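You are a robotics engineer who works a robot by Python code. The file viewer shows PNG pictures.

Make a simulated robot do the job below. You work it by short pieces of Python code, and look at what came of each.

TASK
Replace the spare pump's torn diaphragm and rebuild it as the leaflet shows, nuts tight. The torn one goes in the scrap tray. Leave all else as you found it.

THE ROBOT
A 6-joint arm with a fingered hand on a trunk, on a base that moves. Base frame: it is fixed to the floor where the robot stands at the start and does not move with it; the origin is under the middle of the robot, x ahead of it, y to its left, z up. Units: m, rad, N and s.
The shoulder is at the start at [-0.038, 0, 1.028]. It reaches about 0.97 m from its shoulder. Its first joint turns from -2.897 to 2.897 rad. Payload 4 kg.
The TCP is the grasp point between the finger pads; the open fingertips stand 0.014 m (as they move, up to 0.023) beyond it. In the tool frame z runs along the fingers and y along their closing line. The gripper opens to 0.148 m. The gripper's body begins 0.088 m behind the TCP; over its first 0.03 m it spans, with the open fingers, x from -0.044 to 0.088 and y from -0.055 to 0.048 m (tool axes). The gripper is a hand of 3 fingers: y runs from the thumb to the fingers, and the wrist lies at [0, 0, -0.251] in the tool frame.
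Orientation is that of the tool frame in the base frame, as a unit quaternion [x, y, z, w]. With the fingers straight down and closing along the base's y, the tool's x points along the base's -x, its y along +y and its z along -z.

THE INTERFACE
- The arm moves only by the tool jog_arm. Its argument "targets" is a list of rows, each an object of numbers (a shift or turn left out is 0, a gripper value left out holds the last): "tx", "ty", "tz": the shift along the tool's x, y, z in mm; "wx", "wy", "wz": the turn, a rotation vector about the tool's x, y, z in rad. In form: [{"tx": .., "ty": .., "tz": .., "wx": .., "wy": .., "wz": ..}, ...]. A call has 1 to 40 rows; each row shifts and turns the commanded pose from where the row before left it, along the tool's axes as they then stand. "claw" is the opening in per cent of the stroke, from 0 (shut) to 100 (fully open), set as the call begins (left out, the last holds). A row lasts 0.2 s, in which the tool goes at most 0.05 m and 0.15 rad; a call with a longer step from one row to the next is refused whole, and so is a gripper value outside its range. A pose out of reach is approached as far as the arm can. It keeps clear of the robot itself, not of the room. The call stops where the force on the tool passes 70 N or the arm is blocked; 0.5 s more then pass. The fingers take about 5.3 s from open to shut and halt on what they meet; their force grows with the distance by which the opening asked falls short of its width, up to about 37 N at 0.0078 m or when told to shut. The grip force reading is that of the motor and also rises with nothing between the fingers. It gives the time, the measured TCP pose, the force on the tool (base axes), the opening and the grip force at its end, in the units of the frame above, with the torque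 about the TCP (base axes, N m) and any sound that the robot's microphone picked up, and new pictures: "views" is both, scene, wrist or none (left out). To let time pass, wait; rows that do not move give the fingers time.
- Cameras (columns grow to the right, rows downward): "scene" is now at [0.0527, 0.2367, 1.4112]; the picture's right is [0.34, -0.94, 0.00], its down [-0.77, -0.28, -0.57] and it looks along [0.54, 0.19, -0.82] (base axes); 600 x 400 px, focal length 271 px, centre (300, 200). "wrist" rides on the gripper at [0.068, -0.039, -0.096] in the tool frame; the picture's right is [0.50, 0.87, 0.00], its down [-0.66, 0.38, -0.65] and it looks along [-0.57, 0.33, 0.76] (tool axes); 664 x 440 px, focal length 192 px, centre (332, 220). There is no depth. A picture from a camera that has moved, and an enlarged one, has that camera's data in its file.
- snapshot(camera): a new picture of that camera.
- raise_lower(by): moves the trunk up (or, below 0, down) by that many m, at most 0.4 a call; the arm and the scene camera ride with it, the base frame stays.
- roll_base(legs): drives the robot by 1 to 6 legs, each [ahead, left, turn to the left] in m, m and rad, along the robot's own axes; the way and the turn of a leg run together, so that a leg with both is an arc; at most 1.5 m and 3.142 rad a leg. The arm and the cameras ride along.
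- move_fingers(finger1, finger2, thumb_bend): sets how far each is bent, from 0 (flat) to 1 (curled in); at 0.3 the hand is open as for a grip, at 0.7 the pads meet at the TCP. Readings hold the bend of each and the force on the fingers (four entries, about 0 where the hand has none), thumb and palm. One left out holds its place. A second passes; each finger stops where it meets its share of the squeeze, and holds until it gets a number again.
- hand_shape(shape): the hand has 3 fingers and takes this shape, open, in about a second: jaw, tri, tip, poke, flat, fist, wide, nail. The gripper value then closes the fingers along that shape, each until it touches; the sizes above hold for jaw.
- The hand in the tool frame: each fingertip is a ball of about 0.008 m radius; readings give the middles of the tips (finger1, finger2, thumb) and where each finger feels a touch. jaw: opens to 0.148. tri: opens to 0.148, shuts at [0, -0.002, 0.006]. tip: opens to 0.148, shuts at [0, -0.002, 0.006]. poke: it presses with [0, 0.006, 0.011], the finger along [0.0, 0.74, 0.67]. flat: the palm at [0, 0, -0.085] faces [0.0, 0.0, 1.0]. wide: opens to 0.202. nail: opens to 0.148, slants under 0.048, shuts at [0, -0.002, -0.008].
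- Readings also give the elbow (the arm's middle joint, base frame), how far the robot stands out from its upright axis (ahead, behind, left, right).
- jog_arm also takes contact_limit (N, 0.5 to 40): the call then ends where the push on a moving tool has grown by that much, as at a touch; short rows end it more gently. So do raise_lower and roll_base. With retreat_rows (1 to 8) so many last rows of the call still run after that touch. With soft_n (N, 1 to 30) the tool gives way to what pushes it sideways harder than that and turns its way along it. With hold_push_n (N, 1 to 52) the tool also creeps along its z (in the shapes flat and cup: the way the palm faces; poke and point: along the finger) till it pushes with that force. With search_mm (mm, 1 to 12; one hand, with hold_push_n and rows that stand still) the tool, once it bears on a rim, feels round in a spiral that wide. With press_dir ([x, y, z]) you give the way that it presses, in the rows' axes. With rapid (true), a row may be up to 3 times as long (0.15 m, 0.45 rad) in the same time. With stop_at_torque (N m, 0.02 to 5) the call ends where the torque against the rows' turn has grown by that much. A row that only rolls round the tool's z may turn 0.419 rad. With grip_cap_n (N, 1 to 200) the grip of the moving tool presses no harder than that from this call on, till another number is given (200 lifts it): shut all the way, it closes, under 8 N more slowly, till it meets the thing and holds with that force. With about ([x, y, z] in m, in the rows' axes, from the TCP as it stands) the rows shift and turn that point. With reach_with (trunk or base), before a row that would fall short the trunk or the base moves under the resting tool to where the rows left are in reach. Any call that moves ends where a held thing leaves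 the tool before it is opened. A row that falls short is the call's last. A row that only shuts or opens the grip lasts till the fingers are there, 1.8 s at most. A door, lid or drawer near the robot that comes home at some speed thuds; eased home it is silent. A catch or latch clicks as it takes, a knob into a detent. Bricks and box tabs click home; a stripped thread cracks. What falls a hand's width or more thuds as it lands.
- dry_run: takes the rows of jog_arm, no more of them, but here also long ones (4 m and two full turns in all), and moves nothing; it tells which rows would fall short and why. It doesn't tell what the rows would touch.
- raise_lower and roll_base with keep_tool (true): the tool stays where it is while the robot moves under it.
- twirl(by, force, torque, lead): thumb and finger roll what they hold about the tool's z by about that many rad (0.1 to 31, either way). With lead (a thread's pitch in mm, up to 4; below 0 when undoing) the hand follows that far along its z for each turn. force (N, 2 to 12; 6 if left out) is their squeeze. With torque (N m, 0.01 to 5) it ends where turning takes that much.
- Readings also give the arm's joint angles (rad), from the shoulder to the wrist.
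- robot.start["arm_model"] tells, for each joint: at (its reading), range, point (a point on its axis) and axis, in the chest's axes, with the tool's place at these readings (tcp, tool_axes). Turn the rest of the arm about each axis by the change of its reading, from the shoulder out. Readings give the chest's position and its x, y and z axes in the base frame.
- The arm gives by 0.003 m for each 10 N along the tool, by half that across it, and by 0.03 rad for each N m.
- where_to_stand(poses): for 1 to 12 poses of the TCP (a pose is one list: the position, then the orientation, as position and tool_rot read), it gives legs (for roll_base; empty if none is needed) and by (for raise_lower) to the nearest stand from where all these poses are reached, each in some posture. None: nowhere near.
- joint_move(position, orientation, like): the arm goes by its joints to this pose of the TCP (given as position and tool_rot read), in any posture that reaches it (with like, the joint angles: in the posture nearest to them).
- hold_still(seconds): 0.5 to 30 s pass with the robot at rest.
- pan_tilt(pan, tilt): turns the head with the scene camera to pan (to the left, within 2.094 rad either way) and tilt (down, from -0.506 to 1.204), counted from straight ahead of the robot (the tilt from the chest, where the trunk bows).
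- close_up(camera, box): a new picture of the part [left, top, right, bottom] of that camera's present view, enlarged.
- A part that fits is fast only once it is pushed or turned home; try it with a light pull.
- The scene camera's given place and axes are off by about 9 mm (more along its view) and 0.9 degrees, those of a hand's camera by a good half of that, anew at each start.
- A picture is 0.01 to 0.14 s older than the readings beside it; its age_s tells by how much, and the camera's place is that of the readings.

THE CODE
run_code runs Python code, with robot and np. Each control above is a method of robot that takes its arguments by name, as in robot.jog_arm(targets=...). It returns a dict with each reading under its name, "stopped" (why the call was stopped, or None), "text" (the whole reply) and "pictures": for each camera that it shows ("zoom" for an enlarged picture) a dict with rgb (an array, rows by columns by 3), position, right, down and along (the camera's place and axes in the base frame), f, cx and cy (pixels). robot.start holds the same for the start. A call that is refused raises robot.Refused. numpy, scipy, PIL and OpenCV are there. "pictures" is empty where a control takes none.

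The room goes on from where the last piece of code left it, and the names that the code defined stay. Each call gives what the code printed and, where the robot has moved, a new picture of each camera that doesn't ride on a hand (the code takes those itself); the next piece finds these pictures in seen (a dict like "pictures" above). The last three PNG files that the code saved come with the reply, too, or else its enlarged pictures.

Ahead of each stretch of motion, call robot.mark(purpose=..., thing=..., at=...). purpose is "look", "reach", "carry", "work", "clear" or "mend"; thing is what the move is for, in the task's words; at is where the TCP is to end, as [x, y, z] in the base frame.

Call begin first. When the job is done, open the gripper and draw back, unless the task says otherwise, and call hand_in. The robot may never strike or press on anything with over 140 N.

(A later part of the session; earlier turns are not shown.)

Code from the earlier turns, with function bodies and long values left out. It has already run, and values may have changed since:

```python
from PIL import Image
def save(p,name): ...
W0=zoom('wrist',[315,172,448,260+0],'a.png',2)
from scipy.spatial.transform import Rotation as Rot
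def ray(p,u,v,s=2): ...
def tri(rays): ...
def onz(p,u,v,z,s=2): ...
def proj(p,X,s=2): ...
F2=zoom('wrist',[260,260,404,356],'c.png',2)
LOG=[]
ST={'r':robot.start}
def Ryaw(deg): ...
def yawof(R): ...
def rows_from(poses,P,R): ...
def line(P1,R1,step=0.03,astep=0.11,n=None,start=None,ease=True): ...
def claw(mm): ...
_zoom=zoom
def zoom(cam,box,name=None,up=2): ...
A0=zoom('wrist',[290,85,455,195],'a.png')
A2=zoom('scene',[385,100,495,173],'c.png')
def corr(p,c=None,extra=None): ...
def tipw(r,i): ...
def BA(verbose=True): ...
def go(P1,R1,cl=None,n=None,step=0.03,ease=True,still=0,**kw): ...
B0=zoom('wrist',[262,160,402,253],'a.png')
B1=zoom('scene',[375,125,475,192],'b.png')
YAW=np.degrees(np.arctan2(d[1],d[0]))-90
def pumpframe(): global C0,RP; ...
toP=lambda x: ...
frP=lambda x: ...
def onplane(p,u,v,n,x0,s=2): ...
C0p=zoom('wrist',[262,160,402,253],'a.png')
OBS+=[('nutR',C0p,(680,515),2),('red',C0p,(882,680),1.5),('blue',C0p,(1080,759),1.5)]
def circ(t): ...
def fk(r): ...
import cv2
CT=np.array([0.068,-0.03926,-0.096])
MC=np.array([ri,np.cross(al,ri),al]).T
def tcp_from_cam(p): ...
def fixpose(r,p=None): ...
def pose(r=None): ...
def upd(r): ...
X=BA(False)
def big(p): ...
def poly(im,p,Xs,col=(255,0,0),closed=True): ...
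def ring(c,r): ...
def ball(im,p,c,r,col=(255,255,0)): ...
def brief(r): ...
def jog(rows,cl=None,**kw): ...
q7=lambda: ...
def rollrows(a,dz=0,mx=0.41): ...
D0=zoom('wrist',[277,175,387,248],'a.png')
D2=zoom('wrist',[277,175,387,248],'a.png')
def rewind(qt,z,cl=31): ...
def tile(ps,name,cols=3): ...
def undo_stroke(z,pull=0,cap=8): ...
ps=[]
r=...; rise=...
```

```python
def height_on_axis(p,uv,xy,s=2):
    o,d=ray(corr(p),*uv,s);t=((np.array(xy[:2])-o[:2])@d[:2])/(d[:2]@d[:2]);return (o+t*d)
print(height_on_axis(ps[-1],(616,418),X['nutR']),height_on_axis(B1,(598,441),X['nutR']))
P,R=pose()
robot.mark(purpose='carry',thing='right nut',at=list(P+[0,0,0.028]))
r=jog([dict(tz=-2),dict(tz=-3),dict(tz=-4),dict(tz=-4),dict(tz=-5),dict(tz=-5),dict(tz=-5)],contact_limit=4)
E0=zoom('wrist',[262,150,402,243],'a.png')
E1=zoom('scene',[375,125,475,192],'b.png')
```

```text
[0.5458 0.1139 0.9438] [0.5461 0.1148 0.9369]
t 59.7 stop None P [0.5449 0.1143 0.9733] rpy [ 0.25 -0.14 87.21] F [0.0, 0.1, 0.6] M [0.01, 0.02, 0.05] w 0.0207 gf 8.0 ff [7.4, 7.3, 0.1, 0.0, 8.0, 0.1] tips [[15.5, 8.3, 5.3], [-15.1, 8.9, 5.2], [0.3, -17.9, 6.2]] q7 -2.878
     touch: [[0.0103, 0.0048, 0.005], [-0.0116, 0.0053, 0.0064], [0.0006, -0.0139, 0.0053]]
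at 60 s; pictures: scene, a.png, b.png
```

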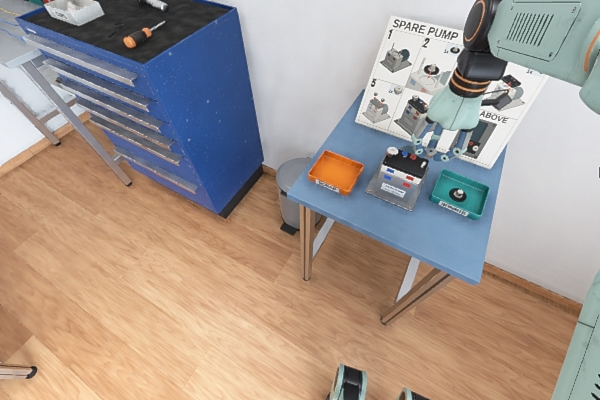

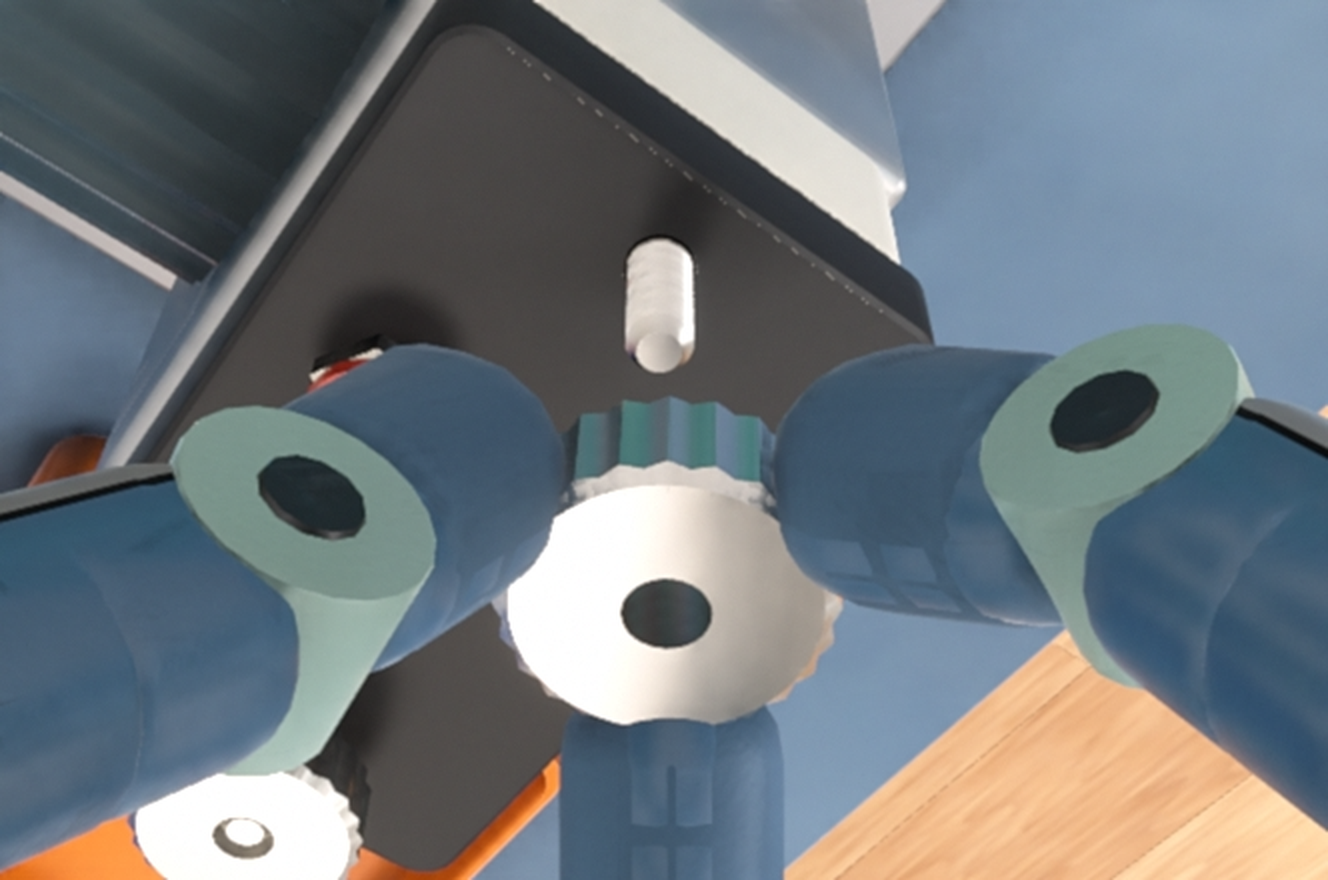

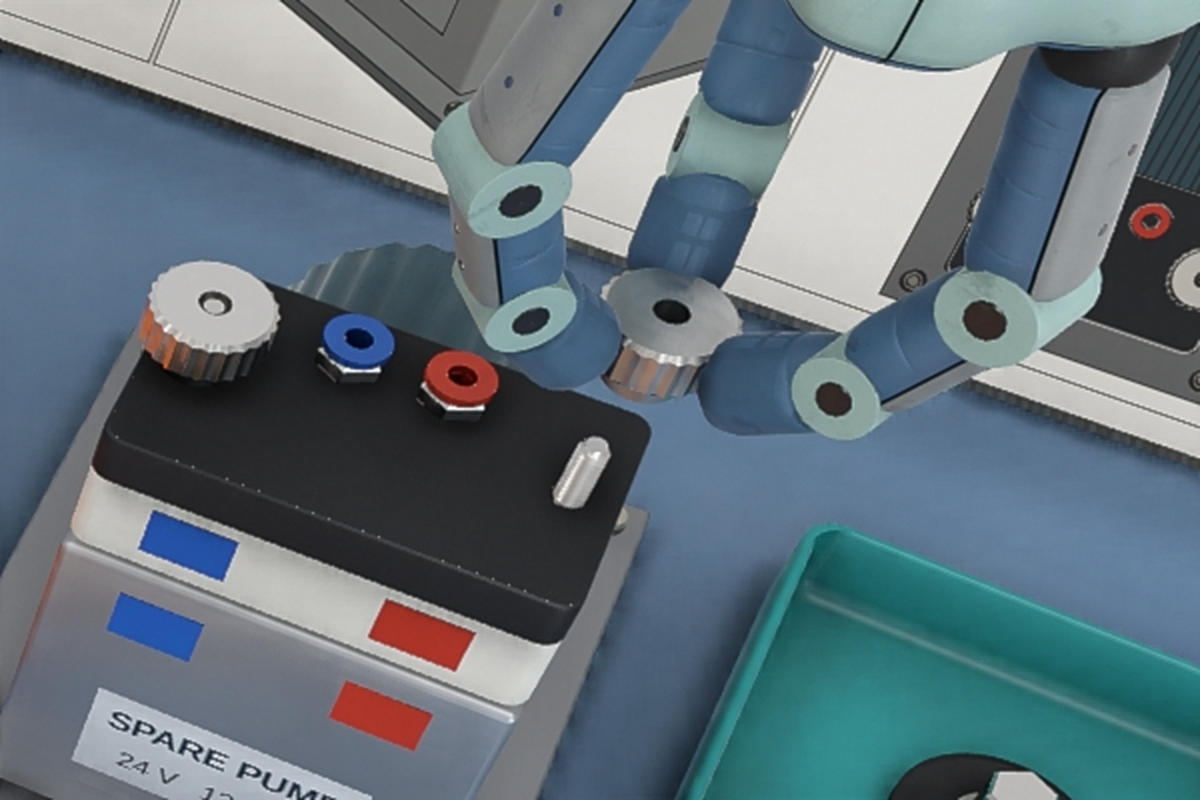

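```python
from math import comb
def bez(ctrl,t):
    n=len(ctrl)-1;return sum(comb(n,i)*(1-t)**(n-i)*t**i*np.array(c,float) for i,c in enumerate(ctrl))
def curve(ctrl,dyaw=None,yaw=None,step=0.028,astep=0.145,n=None,yfrac=(0,1)):
    P,R=pose();ctrl=[P]+[np.array(c,float) for c in ctrl]
    y0=yawof(R)[2]
    if dyaw is None: dyaw=0 if yaw is None else (yaw-y0+180)%360-180
    elif yaw is not None: dyaw+= (yaw-(y0+dyaw)+180)%360-180
    T=np.linspace(0,1,400);C=np.array([bez(ctrl,t) for t in T]);L=np.r_[0,np.cumsum(np.linalg.norm(np.diff(C,axis=0),axis=1))]
    tilt=Rot.from_matrix(R@Ryaw(y0).T).as_rotvec()
    for n in range(n or 2,41):
        s=np.arange(1,n+1)/n;e=0.3*s+0.7*(3*s**2-2*s**3)
        u=np.clip((s-yfrac[0])/(yfrac[1]-yfrac[0]),0,1);u=0.8*u+0.2*(3*u**2-2*u**3)
        poses=[(bez(ctrl,np.interp(a*L[-1],L,T)),Rot.from_rotvec(tilt*(1-a)).as_matrix()@Ryaw(y0+dyaw*b)) for a,b in zip(e,u)]
        rows=rows_from(poses,P,R)
        if max(np.linalg.norm([w['tx'],w['ty'],w['tz']]) for w in rows)<=step*1000 and max(np.linalg.norm([w['wx'],w['wy'],w['wz']]) for w in rows)<=astep: return rows
    raise ValueError('too long')
PSI=YAW-30
N1=frP([-0.108,-0.002,0.820])
robot.mark(purpose='carry',thing='right nut',at=list(N1))
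rows=curve([frP([-0.108,-0.002,0.99]),frP([-0.108,-0.002,0.93]),frP([-0.108,-0.002,0.828])],yaw=PSI,yfrac=(0,0.9))
print(len(rows),robot.dry_run(targets=rows)['text'])
r=jog(rows)
r=jog([dict(tz=1.5)]*2+[dict(tz=0.8)]*14,contact_limit=1.5)
G0=zoom('wrist',[262,150,402,243],'a.png')
G1=zoom('scene',[340,170,440,237],'b.png')
```

```text
19 every row is in reach
fingertips at the last pose, as now bent (base frame): [[0.441, 0.185, 0.822], [0.464, 0.166, 0.821], [0.436, 0.155, 0.821]]
t 64.0 stop None P [0.4467 0.1686 0.8286] rpy [  0.28   0.12 -40.28] F [0.2, 0.6, -0.4] M [0.02, 0.01, 0.02] w 0.0207 gf 8.1 ff [7.1, 7.0, 0.1, 0.1, 8.0, 0.1] tips [[15.5, 8.3, 5.3], [-15.1, 8.9, 5.2], [0.3, -17.9, 6.2]] q7 -0.464
     touch: [[0.0104, 0.0044, 0.0052], [-0.0111, 0.0063, 0.0066], [-0.0002, -0.0133, 0.0063]]
t 66.9 stop stopped in row 12: the force on the tool changed by as much as was asked; the commanded pose now lies on the row's line, as far along as the tool got P [0.4481 0.1705 0.8179] rpy [  0.32   0.06 -40.07] F [-0.7, 0.0, 0.3] M [-0.01, -0.02, 0.0] w 0.0211 gf 8.3 ff [7.3, 7.9, 0.0, 0.0, 7.5, 0.1] tips [[15.0, 9.3, 5.5], [-15.1, 8.9, 5.2], [0.3, -17.9, 6.2]] q7 -0.464
     touch: [[0.0105, 0.0068, 0.0052], [-0.01, 0.0059, 0.0062], [0.0, -0.0114, 0.0056]] | stopped in row 12: the force on the tool changed by as much as was asked; the commanded pose now lies on the row's line, as far along as the tool got
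at 67 s; pictures: scene, a.png, b.png
```

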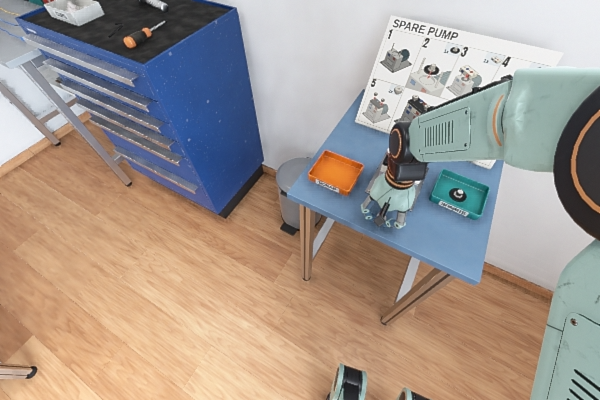

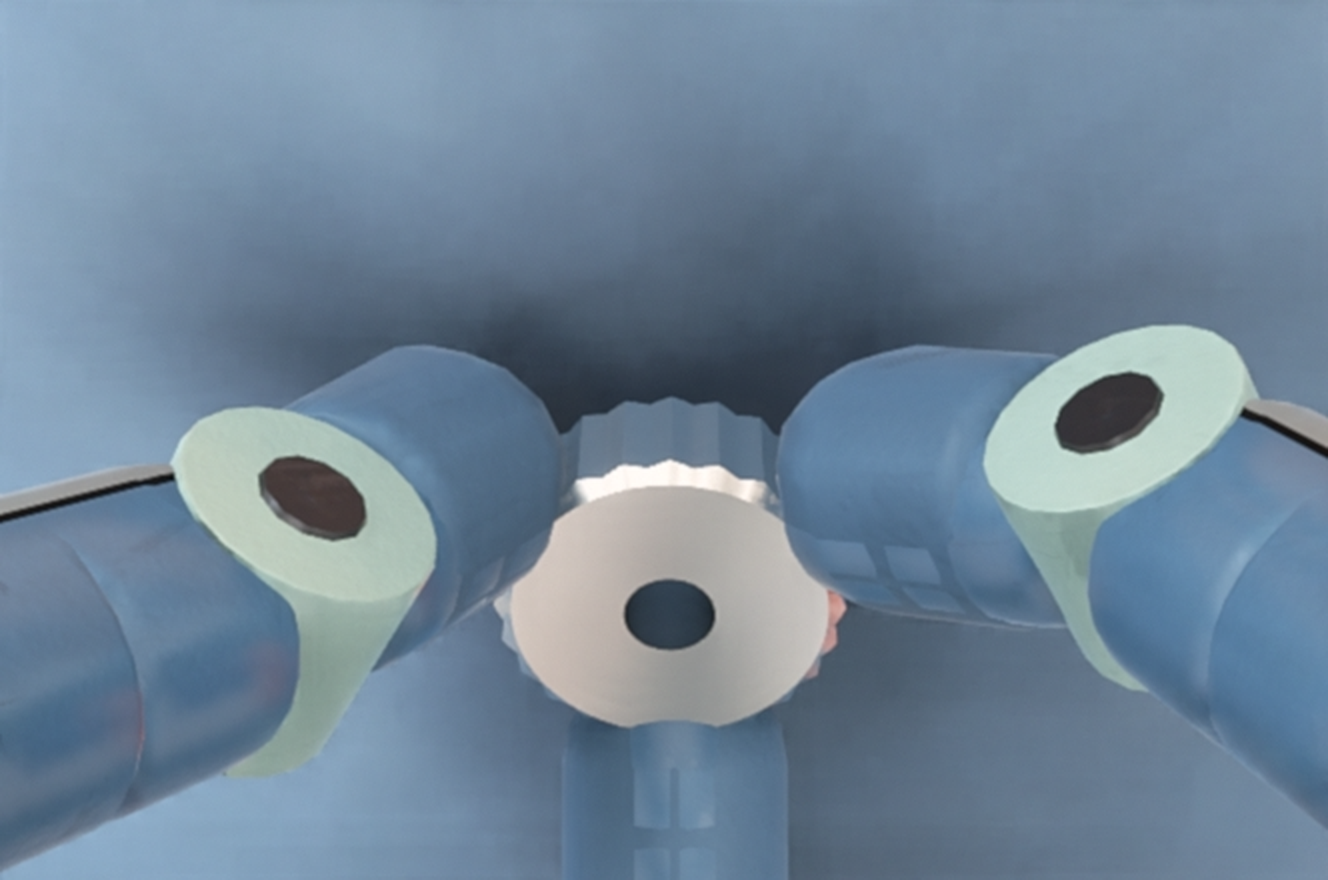

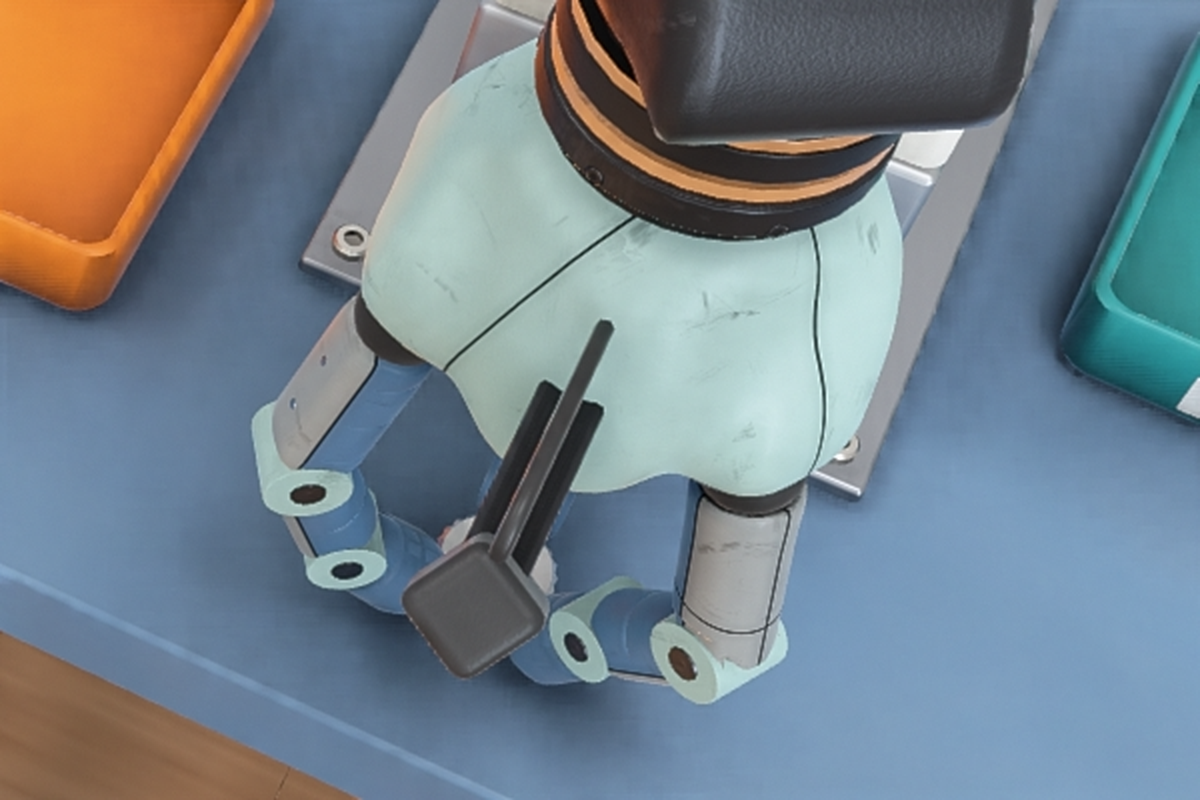

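```python
A=[]
for r in LOG:
    if 'P' in r: A.append(np.r_[r['t'],np.array(r['position'])*1000,fk(r)[0]*1000,r['P']*1000,r['joint angles'][6]])
A=np.array(A);print(A.round(1))
print((A[:,1:4]-A[:,4:7]).mean(0),(A[:,1:4]-A[:,4:7]).std(0))
print((A[:,7:10]-A[:,4:7]).mean(0),(A[:,7:10]-A[:,4:7]).std(0))
print((A[:,7:10]-A[:,1:4]).mean(0),(A[:,7:10]-A[:,1:4]).std(0))
print(A[:-3].std(0))
print([tcp_from_cam(robot.snapshot(camera='wrist')['pictures']['wrist'])[0] for i in range(3)])
```

```text
[[ 15.5 544.7 113.3 941.7 545.8 113.8 940.1 545.2 115.5 941.3   2.8]
 [ 16.9 544.7 113.3 941.6 545.4 113.7 940.  545.6 115.1 942.4   2.8]
 [ 20.5 545.4 114.4 943.2 546.3 114.5 941.3 545.6 115.8 943.4  -2.8]
 [ 24.8 545.9 113.7 942.4 546.3 113.4 940.4 545.5 114.  943.9   2.9]
 [ 26.  546.1 114.  942.5 546.3 113.5 940.4 545.5 114.3 943.6   2.9]
 [ 29.9 546.1 114.3 945.8 546.4 114.  944.4 546.4 115.5 947.6  -2.9]
 [ 34.3 545.  113.3 940.9 546.1 114.1 939.6 546.5 114.3 941.5   2.9]
 [ 35.5 545.  113.5 940.6 545.8 114.1 938.3 545.  115.9 942.7   2.9]
 [ 39.2 546.1 114.3 941.9 545.9 115.1 939.6 546.2 115.2 942.1  -2.9]
 [ 43.7 546.3 114.1 942.  546.1 114.1 939.6 546.  114.5 944.2   2.9]
 [ 45.  546.2 114.  941.7 545.5 114.  938.9 545.3 114.7 942.9   2.9]
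 [ 48.6 545.9 113.5 942.4 546.2 114.6 941.1 546.4 115.5 943.7  -2.9]
 [ 53.  546.7 112.7 942.5 546.  114.1 940.3 545.9 116.1 943.2   2.9]
 [ 54.  546.9 112.8 942.  546.1 114.2 939.7 544.4 115.7 942.4   2.9]
 [ 57.9 545.2 113.6 944.1 545.5 113.9 942.2 545.5 115.8 945.9  -2.9]
 [ 59.7 545.6 114.4 972.2 545.1 114.1 972.  544.9 114.3 973.3  -2.9]
 [ 64.  447.4 168.  827.5 448.  169.2 825.4 446.7 168.6 828.6  -0.5]
 [ 66.9 446.5 168.3 818.9 447.4 169.6 816.5 448.1 170.5 817.9  -0.5]]
[-0.2509 -0.464   1.8872] [0.6131 0.6261 0.5729]
[-0.311   0.9659  2.817 ] [0.6026 0.6993 0.9671]
[-0.0601  1.4299  0.9299] [0.9302 0.9599 0.8141]
[13.3952  0.6781  0.5097  1.2317  0.3113  0.4266  1.4144  0.5615  0.6321  1.5701  2.7099]
[array([0.4481, 0.1705, 0.8179]), array([0.4481, 0.1705, 0.8179]), array([0.4481, 0.1705, 0.8179])]
at 67 s; pictures: none, as the robot has not moved
```

```python
def fixpose(r,p=None):
    if p is None: p=robot.snapshot(camera='wrist')['pictures']['wrist']
    Pc,Rc=tcp_from_cam(p);Pf,Rf=fk(r)
    r['Pc']=Pc
    r['P']=0.5*(Pf+[-.0003,.001,.0028])+0.25*Pc+0.25*(np.array(r['position'])+[0,.0014,.0009])
    r['R']=Rot.from_matrix([Rc,Rf,Rot.from_quat(r['tool_rot']).as_matrix()]).mean([.4,.4,.2]).as_matrix()
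    p['cam']='wrist';p['r']=r;ST['w']=p;setcam(p)
def setcam(p):
    if p['cam']=='wrist':
        P,R=pose(p['r']);M=R@MC;p['position']=P+R@CT;p['right'],p['down'],p['along']=M[:,0],M[:,1],M[:,2]
def zoom(cam,box,name=None,up=2):
    p=_zoom(cam,box,name,up); p['cam']=cam; p['r']=ST['r']; setcam(p); return p
fixpose(ST['r']);N1=pose()[0];print('N1',N1)
robot.mark(purpose='clear',thing='right nut',at=list(N1+[0,0,0.03]))
r=jog([{}],cl=35)
G2=zoom('wrist',[262,150,402,243],'a.png')
tgt=np.r_[X['nutL'][:2],0.9392]
robot.mark(purpose='reach',thing='left nut',at=list(tgt))
P=pose()[0]
rows=curve([P+[0,0,0.14],P+[0,0,0.21],tgt+[0,0,0.07],tgt+[0,0,0.02]],dyaw=-150,yaw=170,yfrac=(0.12,1))
print(len(rows),robot.dry_run(targets=rows)['text'])
r=jog(rows)
H0=zoom('wrist',[262,150,402,243],'b.png')
H1=zoom('scene',[320,115,485,225],'c.png')
```

```text
N1 [0.4472 0.1704 0.8191]
t 67.8 stop None P [0.4472 0.1704 0.8189] rpy [  0.3    0.07 -40.12] F [-0.09, 0.13, 0.31] M [0.01, 0.03, 0.02] w 0.0351 gf 0.0 ff [0.0, 0.1, 0.0, 0.1, 0.0, 0.1] tips [[20.2, 11.5, 6.7], [-22.0, 12.0, 6.4], [-0.3, -24.8, 5.8]] q7 -0.464
23 every row is in reach
fingertips at the last pose, as now bent (base frame): [[0.578, 0.173, 0.953], [0.536, 0.18, 0.953], [0.564, 0.213, 0.952]]
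t 72.8 stop None P [0.5606 0.1898 0.9597] rpy [  0.39  -0.19 169.53] F [-0.5, 0.5, -0.4] M [-0.01, -0.01, 0.0] w 0.0358 gf 0.1 ff [0.0, 0.1, 0.0, 0.0, 0.0, 0.1] tips [[22.5, 12.2, 6.1], [-21.6, 12.4, 5.9], [0.5, -25.5, 6.3]] q7 2.096
at 73 s; pictures: scene, a.png, b.png, c.png
```

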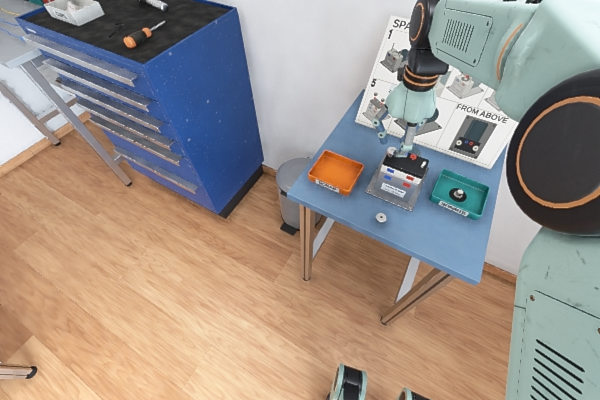

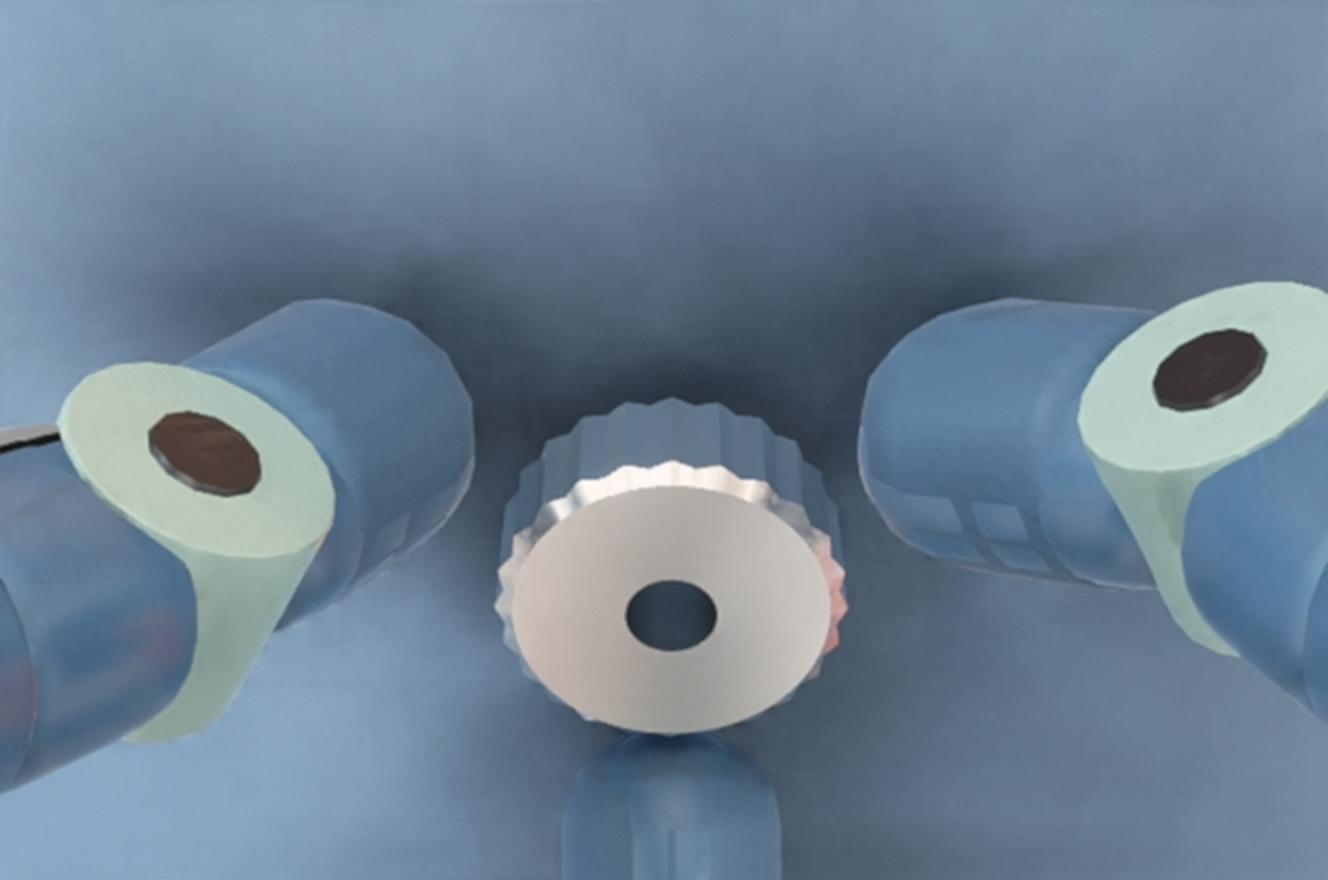

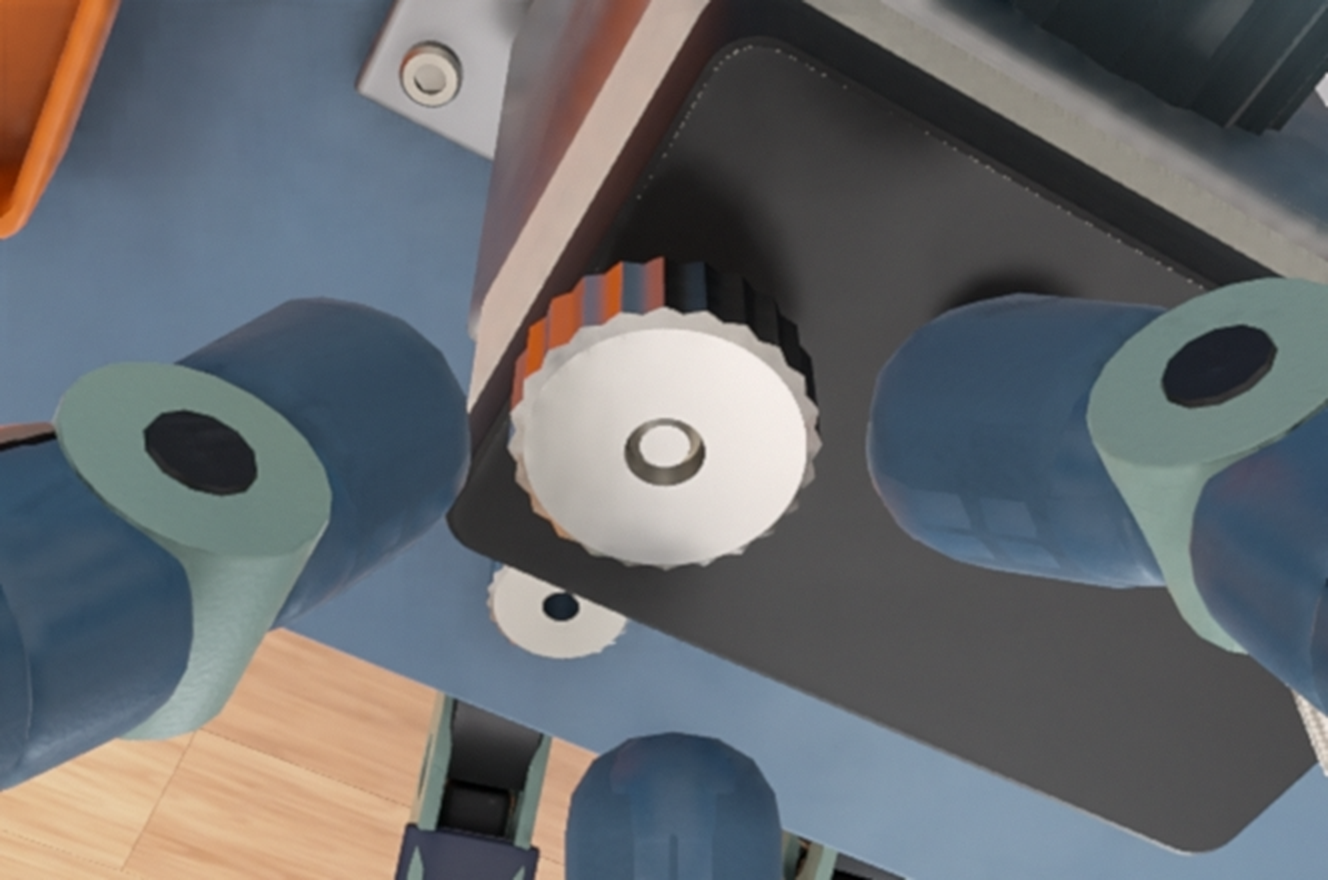

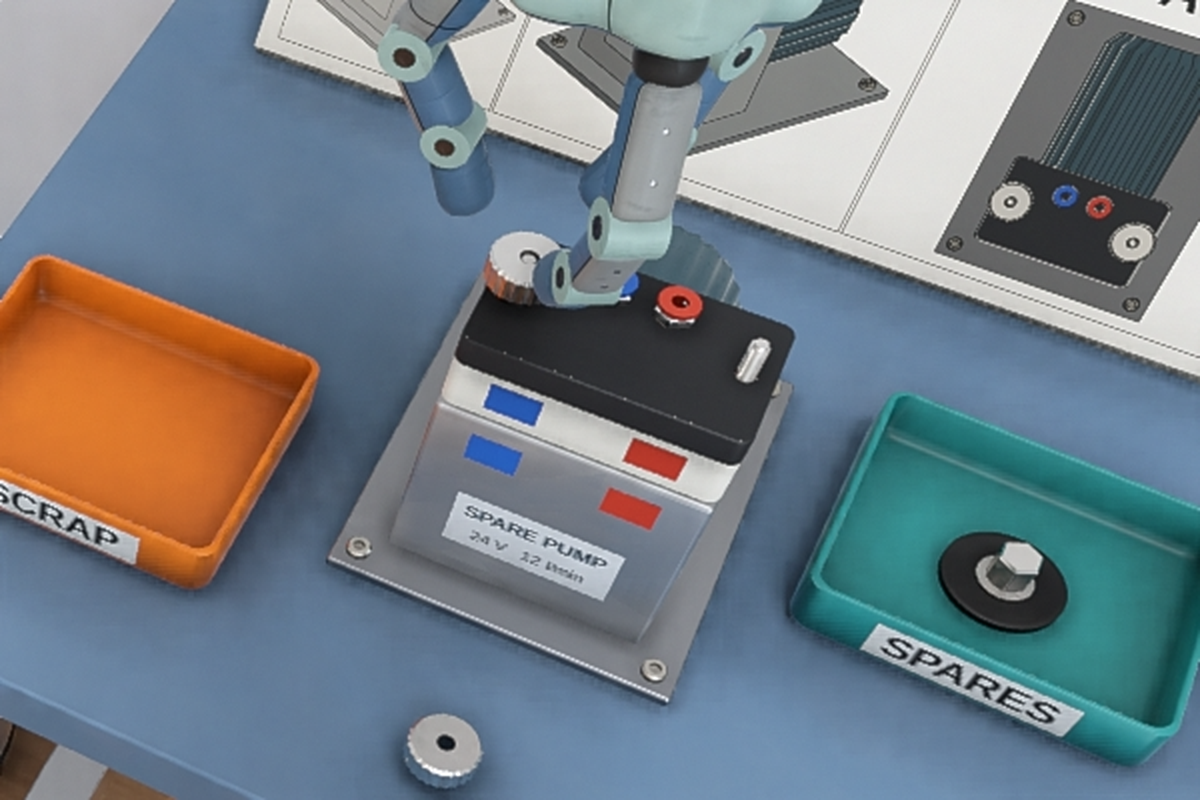

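```python
for p in (W0,A0,B0,C0p,D0,D2,E0):
    if 'Pc' not in p['r']: fixpose(p['r'],p)
OBS+=[('n1',G2,(671,615),1.5),('n1',H0,(561,606),1.5),('n1',H1,(446,743),1.5),('scrFL',H0,(430,77),1.5),('cFL',H0,(358,90),2),('nutL',H0,(665,451),1.5),('nutL',E0,(243,838),1.5),
('studR',B0,(685,514),1.5),('studR',C0p,(680,507),1.5),('studR',D0,(661,422),1.5),('studR',D2,(670,411),1.5),('studR',E0,(657,353),1.5),('studR',E1,(596,445),1.5)]
for o in OBS: setcam(o[1])
setcam(F2)
FIX=[(tipw(A2['r'],0),A2,(424,450),8),(tipw(A2['r'],1),A2,(626,345),8),(tipw(A2['r'],2),A2,(703,555),8),(tipw(robot.start,1),F2,(677,165),12),
(tipw(B1['r'],0),B1,(456,460),8),(tipw(B1['r'],1),B1,(632,362),8),(tipw(B1['r'],2),B1,(698,556),8)]
X=BA();pumpframe()
d=X['nutL']-X['nutR'];print(np.linalg.norm(d),np.degrees(np.arctan2(d[1],d[0]))-90)
```

```text
cost 32.88674256380862 {'wrist': array([-0.0001, -0.0006, -0.0064,  0.0069, -0.0059,  0.0019]), 'scene': array([-0.0003,  0.0045,  0.0068, -0.0088, -0.0111,  0.0067])} [0.0003 0.0006 0.0008 0.0016 0.0018 0.0021 0.0017 0.002  0.0017 0.0025 0.0023 0.0024]
[[ 0.      0.0001 -0.     -0.0003  0.0007 -0.0008]
 [ 0.      0.      0.0002 -0.0001  0.0001  0.0005]
 [ 0.0001 -0.0002 -0.     -0.0002 -0.0006  0.0002]
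 [ 0.      0.0003  0.0001  0.      0.0001  0.0001]
 [ 0.0003  0.     -0.0001 -0.     -0.     -0.    ]
 [-0.     -0.0002 -0.0001 -0.      0.     -0.    ]
 [-0.     -0.0002 -0.     -0.0001  0.     -0.0005]
 [-0.     -0.     -0.     -0.      0.      0.    ]
 [-0.0003  0.0001  0.0002  0.0002  0.0002  0.0001]]
blue [0.5686 0.1609 0.9271] [0.0004 0.0003 0.0008]
bluelow_br [0.5275 0.1727 0.8677] [0.0003 0.0003 0.0009]
bluelow_tl [0.5312 0.1907 0.8785] [0.0004 0.0003 0.0009]
cFL [0.5206 0.2243 0.8048] [0.0004 0.0004 0.0009]
cFR [0.4979 0.0975 0.8048] [0.0003 0.0003 0.0009]
corner [ 0.3624 -0.0662  0.7971] [0.0009 0.0009 0.0053]
d1 [0.519  0.1541 1.023 ] [0.0007 0.0003 0.001 ]
d12 [0.5236 0.1522 0.9483] [0.0007 0.0003 0.0011]
dT [0.5086 0.0884 1.0276] [0.0007 0.0005 0.0012]
dT2 [0.5152 0.0924 0.953 ] [0.0009 0.0006 0.0014]
hex [ 0.5885 -0.0109  0.823 ] [0.0006 0.0004 0.0011]
lab1 [0.5424 0.0356 0.8224] [0.0005 0.0003 0.001 ]
lab2 [ 0.5268 -0.0329  0.8223] [0.0005 0.0004 0.001 ]
lab3 [ 0.5269 -0.0332  0.8063] [0.0006 0.0004 0.0011]
m1 [0.515  0.1637 1.0554] [0.0008 0.0004 0.001 ]
m12 [0.5191 0.1628 0.9802] [0.0007 0.0004 0.001 ]
mT [0.4958 0.0751 1.0563] [0.0008 0.0007 0.0011]
n1 [0.447  0.17   0.8169] [0.0004 0.0003 0.0009]
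nutL [0.5596 0.1905 0.9359] [0.0003 0.0003 0.0008]
nutR [0.5464 0.1156 0.936 ] [0.0003 0.0002 0.0008]
red [0.5649 0.1402 0.9271] [0.0003 0.0002 0.0008]
redlow_br [0.519  0.1255 0.8678] [0.0003 0.0002 0.0009]
redlow_tl [0.5225 0.1432 0.8794] [0.0003 0.0002 0.0009]
redlow_tr [0.5197 0.1252 0.8784] [0.0003 0.0002 0.0009]
scrBR [0.6575 0.0775 0.8081] [0.0006 0.0005 0.0009]
scrFL [0.5273 0.2148 0.8081] [0.0003 0.0003 0.0009]
scrFR [0.5077 0.1042 0.8081] [0.0003 0.0003 0.0009]
studR [0.5462 0.1156 0.9352] [0.0002 0.0002 0.0008]
[('redlow_tr', array([2.6, 3. ])), ('bluelow_tl', array([-2., -0.]))]
fix [-0.3875 -0.5551  0.0225  0.4542  1.2615 -1.1841 -0.1144 -0.8077  0.2341 -0.0421 -0.1215  1.4267 -0.3043 -1.036 ]
0.07610147148886923 -9.980435949354984
at 73 s; pictures: none, as the robot has not moved
```

```python
YAW=-10.05;pumpframe();PSI=YAW-30
tgt=np.r_[X['nutL'][:2],0.9390]
robot.mark(purpose='reach',thing='left nut',at=list(tgt))
r=jog(line(tgt,Ryaw(170),n=5),contact_limit=4)
if not r['stopped']:
    r=jog([{}],cl=0,grip_cap_n=14)
    robot.mark(purpose='work',thing='left nut',at=list(tgt))
    ps=[zoom('wrist',[277,175,387,248])]
    for a in (0.08,0.12,0.3):
        r=jog([dict(wz=-a/2)]*2)
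        ps.append(zoom('wrist',[277,175,387,248]))
    tile(ps,'a.png',2)
```

```text
t 74.2 stop None P [0.5588 0.1898 0.939 ] rpy [  0.11   0.27 170.06] F [-0.2, -0.1, -0.7] M [0.01, -0.01, 0.0] w 0.0358 gf 0.1 ff [0.1, 0.0, 0.0, 0.1, 0.0, 0.1] tips [[22.5, 12.2, 6.1], [-21.6, 12.4, 5.9], [0.5, -25.5, 6.3]] q7 2.089
t 75.6 stop None P [0.5586 0.1899 0.9384] rpy [  0.11   0.27 170.09] F [-0.5, 0.45, 0.08] M [0.03, -0.03, 0.05] w 0.0213 gf 9.9 ff [8.8, 8.4, 0.1, 0.0, 9.0, 0.0] tips [[16.4, 8.8, 6.3], [-14.7, 8.0, 5.3], [-0.2, -18.1, 5.6]] q7 2.089
     touch: [[0.0116, 0.0064, 0.0056], [-0.0093, 0.0059, 0.0051], [0.0013, -0.0128, 0.0059]]
t 76.3 stop None P [0.5589 0.1901 0.9381] rpy [  0.09   0.33 174.69] F [-0.7, -1.4, -0.5] M [0.0, -0.01, -0.02] w 0.0215 gf 10.1 ff [8.3, 8.5, 0.0, 0.0, 8.2, 0.0] tips [[16.2, 10.4, 4.9], [-14.7, 8.0, 5.3], [-0.2, -18.1, 5.6]] q7 2.009
     touch: [[0.0109, 0.0069, 0.0044], [-0.011, 0.0049, 0.0054], [0.0009, -0.0121, 0.0057]]
t 77.1 stop None P [0.5588 0.1901 0.9382] rpy [   0.11    0.3  -178.38] F [-0.5, -0.1, 0.0] M [0.05, 0.01, -0.06] w 0.0219 gf 12.7 ff [9.4, 10.1, 0.0, 0.1, 10.3, 0.0] tips [[14.5, 9.1, 4.7], [-14.7, 8.0, 5.3], [0.0, -17.8, 4.6]] q7 1.888
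     touch: [[0.0103, 0.0079, 0.0047], [-0.0112, 0.0055, 0.0048], [0.0013, -0.0117, 0.0057]]
t 77.9 stop None P [0.5589 0.1903 0.9384] rpy [   0.13    0.25 -161.03] F [0.1, -0.6, -0.9] M [0.03, 0.03, -0.03] w 0.0219 gf 14.5 ff [10.8, 11.6, 0.1, 0.0, 11.8, 0.1] tips [[14.5, 9.1, 4.7], [-14.7, 8.0, 5.3], [-0.4, -16.4, 5.6]] q7 1.585
     touch: [[0.0114, 0.0073, 0.0049], [-0.0115, 0.0045, 0.0047], [0.0011, -0.012, 0.0042]]
at 78 s; pictures: scene, a.png
```

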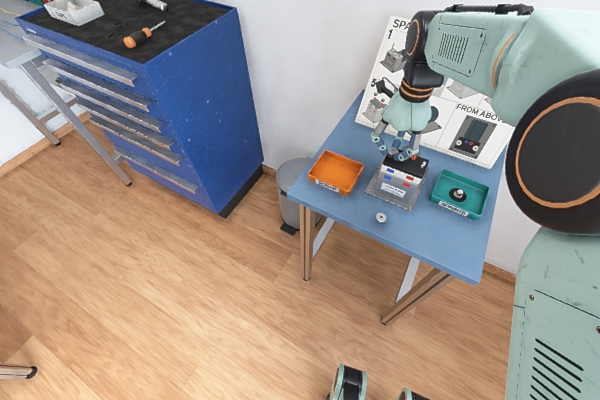

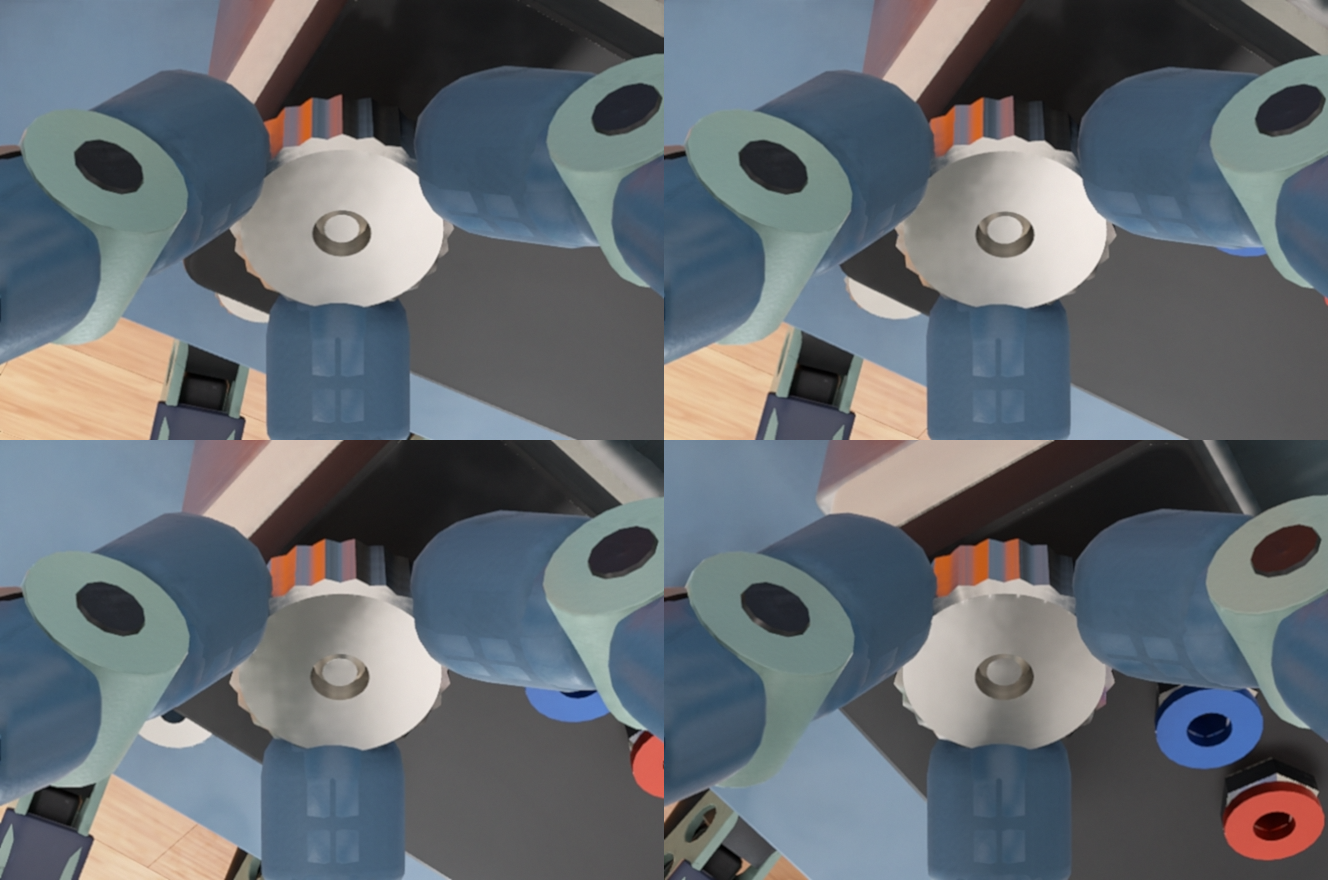

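```python
def brief(r):
    P,R=pose(r)
    print('t',r['t'],'P',P,'rpy',yawof(R).round(2),'F',r.get('mean force',r['force']),'M',r['moment'],'w',r['grip_width'],'gf',r['grip_force'],'ff',[r['finger forces'][i] for i in (0,1,4)],'q7',r['joint angles'][6])
    known={'t','position','tool_rot','force','mean force','moment','grip_width','grip_force','shape','bend','finger forces','fingertips','joint angles','elbow','trunk travel left (down, up)','robot x, y, heading','stands out','chest position','chest axes','head pan, tilt',"joints allow a turn about the tool's z of"}
    ex=[l for l in r['text'].split('\n') if l.split(':')[0] not in known]
    if ex: print('    ',' | '.join(ex))
robot.mark(purpose='work',thing='left nut',at=list(np.r_[X['nutL'][:2],0.944]))
ps=[]
r=jog([{},dict(tz=-4.3)]+rollrows(2.88-q7(),dz=0.3),cl=31,stop_at_torque=0.3)
r=jog([{}],cl=0,grip_cap_n=8)
r=jog(rollrows(-2.88-q7(),dz=-0.7),stop_at_torque=0.3);ps.append(zoom('wrist',[277,175,387,248]))
for i in range(3):
    if r['stopped']: break
    r=undo_stroke(0.9424,pull=1.5 if i==2 else 0)
    ps.append(zoom('wrist',[277,175,387,248]))
tile(ps,'a.png',2);I1=zoom('scene',[350,115,450,182],'b.png')
```

```text
t 80.3 P [0.5595 0.1897 0.9431] rpy [  0.01   0.15 124.37] F [-0.3, 1.0, 0.3] M [0.02, 0.01, 0.01] w 0.0314 gf 0.1 ff [0.0, 0.0, 0.0] q7 2.885
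t 81.4 P [0.5592 0.1901 0.9428] rpy [  0.11   0.13 124.66] F [0.25, 0.31, 0.53] M [0.0, 0.03, -0.04] w 0.0217 gf 8.0 ff [6.0, 6.9, 7.8] q7 2.882
     touch: [[0.0115, 0.0069, 0.0077], [-0.0103, 0.0063, 0.0069], [-0.0013, -0.0129, 0.0074]]
t 85.1 P [0.5592 0.1905 0.9433] rpy [-0.18 -0.12 95.04] F [2.3, -0.4, 2.6] M [-0.03, -0.01, -0.03] w 0.021 gf 8.0 ff [7.2, 6.7, 8.3] q7 -2.889
     touch: [[0.0109, 0.0052, 0.0066], [-0.0104, 0.0061, 0.0071], [-0.0012, -0.0132, 0.0071]]
t 89.5 P [0.5585 0.1902 0.9423] rpy [ -0.07  -0.11 124.14] F [-0.1, -0.4, 0.4] M [0.0, -0.03, 0.02] w 0.0299 gf 0.1 ff [0.1, 0.0, 0.1] q7 2.887
t 90.6 P [0.5588 0.1907 0.9414] rpy [ -0.02  -0.09 124.39] F [0.87, -0.16, 0.07] M [-0.01, 0.0, -0.03] w 0.0189 gf 6.0 ff [5.6, 5.3, 6.6] q7 2.883
     touch: [[0.0107, 0.0066, 0.0061], [-0.0096, 0.0064, 0.0057], [-0.0011, -0.0117, 0.0061]]
t 94.3 P [0.5595 0.1903 0.943 ] rpy [-0.25  0.12 94.63] F [1.2, 1.3, -0.3] M [0.01, -0.01, -0.02] w 0.0182 gf 5.8 ff [5.6, 4.9, 7.0] q7 -2.878
     touch: [[0.011, 0.0041, 0.0061], [-0.0103, 0.007, 0.006], [-0.0002, -0.0132, 0.0062]]
t 98.9 P [0.5593 0.1907 0.9429] rpy [ -0.1    0.28 124.21] F [-0.2, 0.3, 0.2] M [-0.01, -0.03, -0.05] w 0.0313 gf 0.1 ff [0.1, 0.0, 0.0] q7 2.89
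t 100.1 P [0.5591 0.1904 0.9421] rpy [ -0.03   0.3  124.37] F [0.11, 0.08, 0.17] M [-0.01, -0.03, -0.01] w 0.0227 gf 7.6 ff [6.7, 6.4, 6.8] q7 2.889
     touch: [[0.0111, 0.0053, 0.0046], [-0.0103, 0.0057, 0.0056], [-0.0004, -0.0118, 0.0045]]
t 104.4 P [0.5594 0.1906 0.9443] rpy [-0.28 -0.29 95.11] F [0.1, 0.0, -1.5] M [-0.03, 0.02, -0.02] w 0.0226 gf 8.2 ff [6.8, 5.3, 5.8] q7 -2.89
     touch: [[0.0111, 0.0051, 0.0044], [-0.0095, 0.0064, 0.0051], [0.0001, -0.0113, 0.005]]
t 108.9 P [0.5589 0.1908 0.9434] rpy [ -0.22  -0.15 124.38] F [0.2, -0.4, -0.3] M [-0.03, -0.01, -0.01] w 0.0309 gf 0.1 ff [0.1, 0.0, 0.0] q7 2.882
t 110.3 P [0.5591 0.1907 0.9434] rpy [ -0.23  -0.11 124.56] F [0.14, -0.16, 0.09] M [0.01, -0.02, -0.02] w 0.0211 gf 5.5 ff [5.2, 4.3, 4.9] q7 2.878
     touch: [[0.0102, 0.0061, 0.0056], [-0.0099, 0.0061, 0.0043], [-0.0003, -0.0123, 0.0066]]
t 114.1 P [0.5596 0.1904 0.945 ] rpy [-0.12 -0.15 94.33] F [-0.82, -0.52, -3.42] M [0.01, -0.02, -0.03] w 0.02 gf 8.4 ff [7.7, 5.9, 6.3] q7 -2.876
     touch: [[0.0099, 0.0053, 0.0062], [-0.0099, 0.0062, 0.0059], [0.0001, -0.0119, 0.0062]]
at 114 s; pictures: scene, a.png, b.png
```

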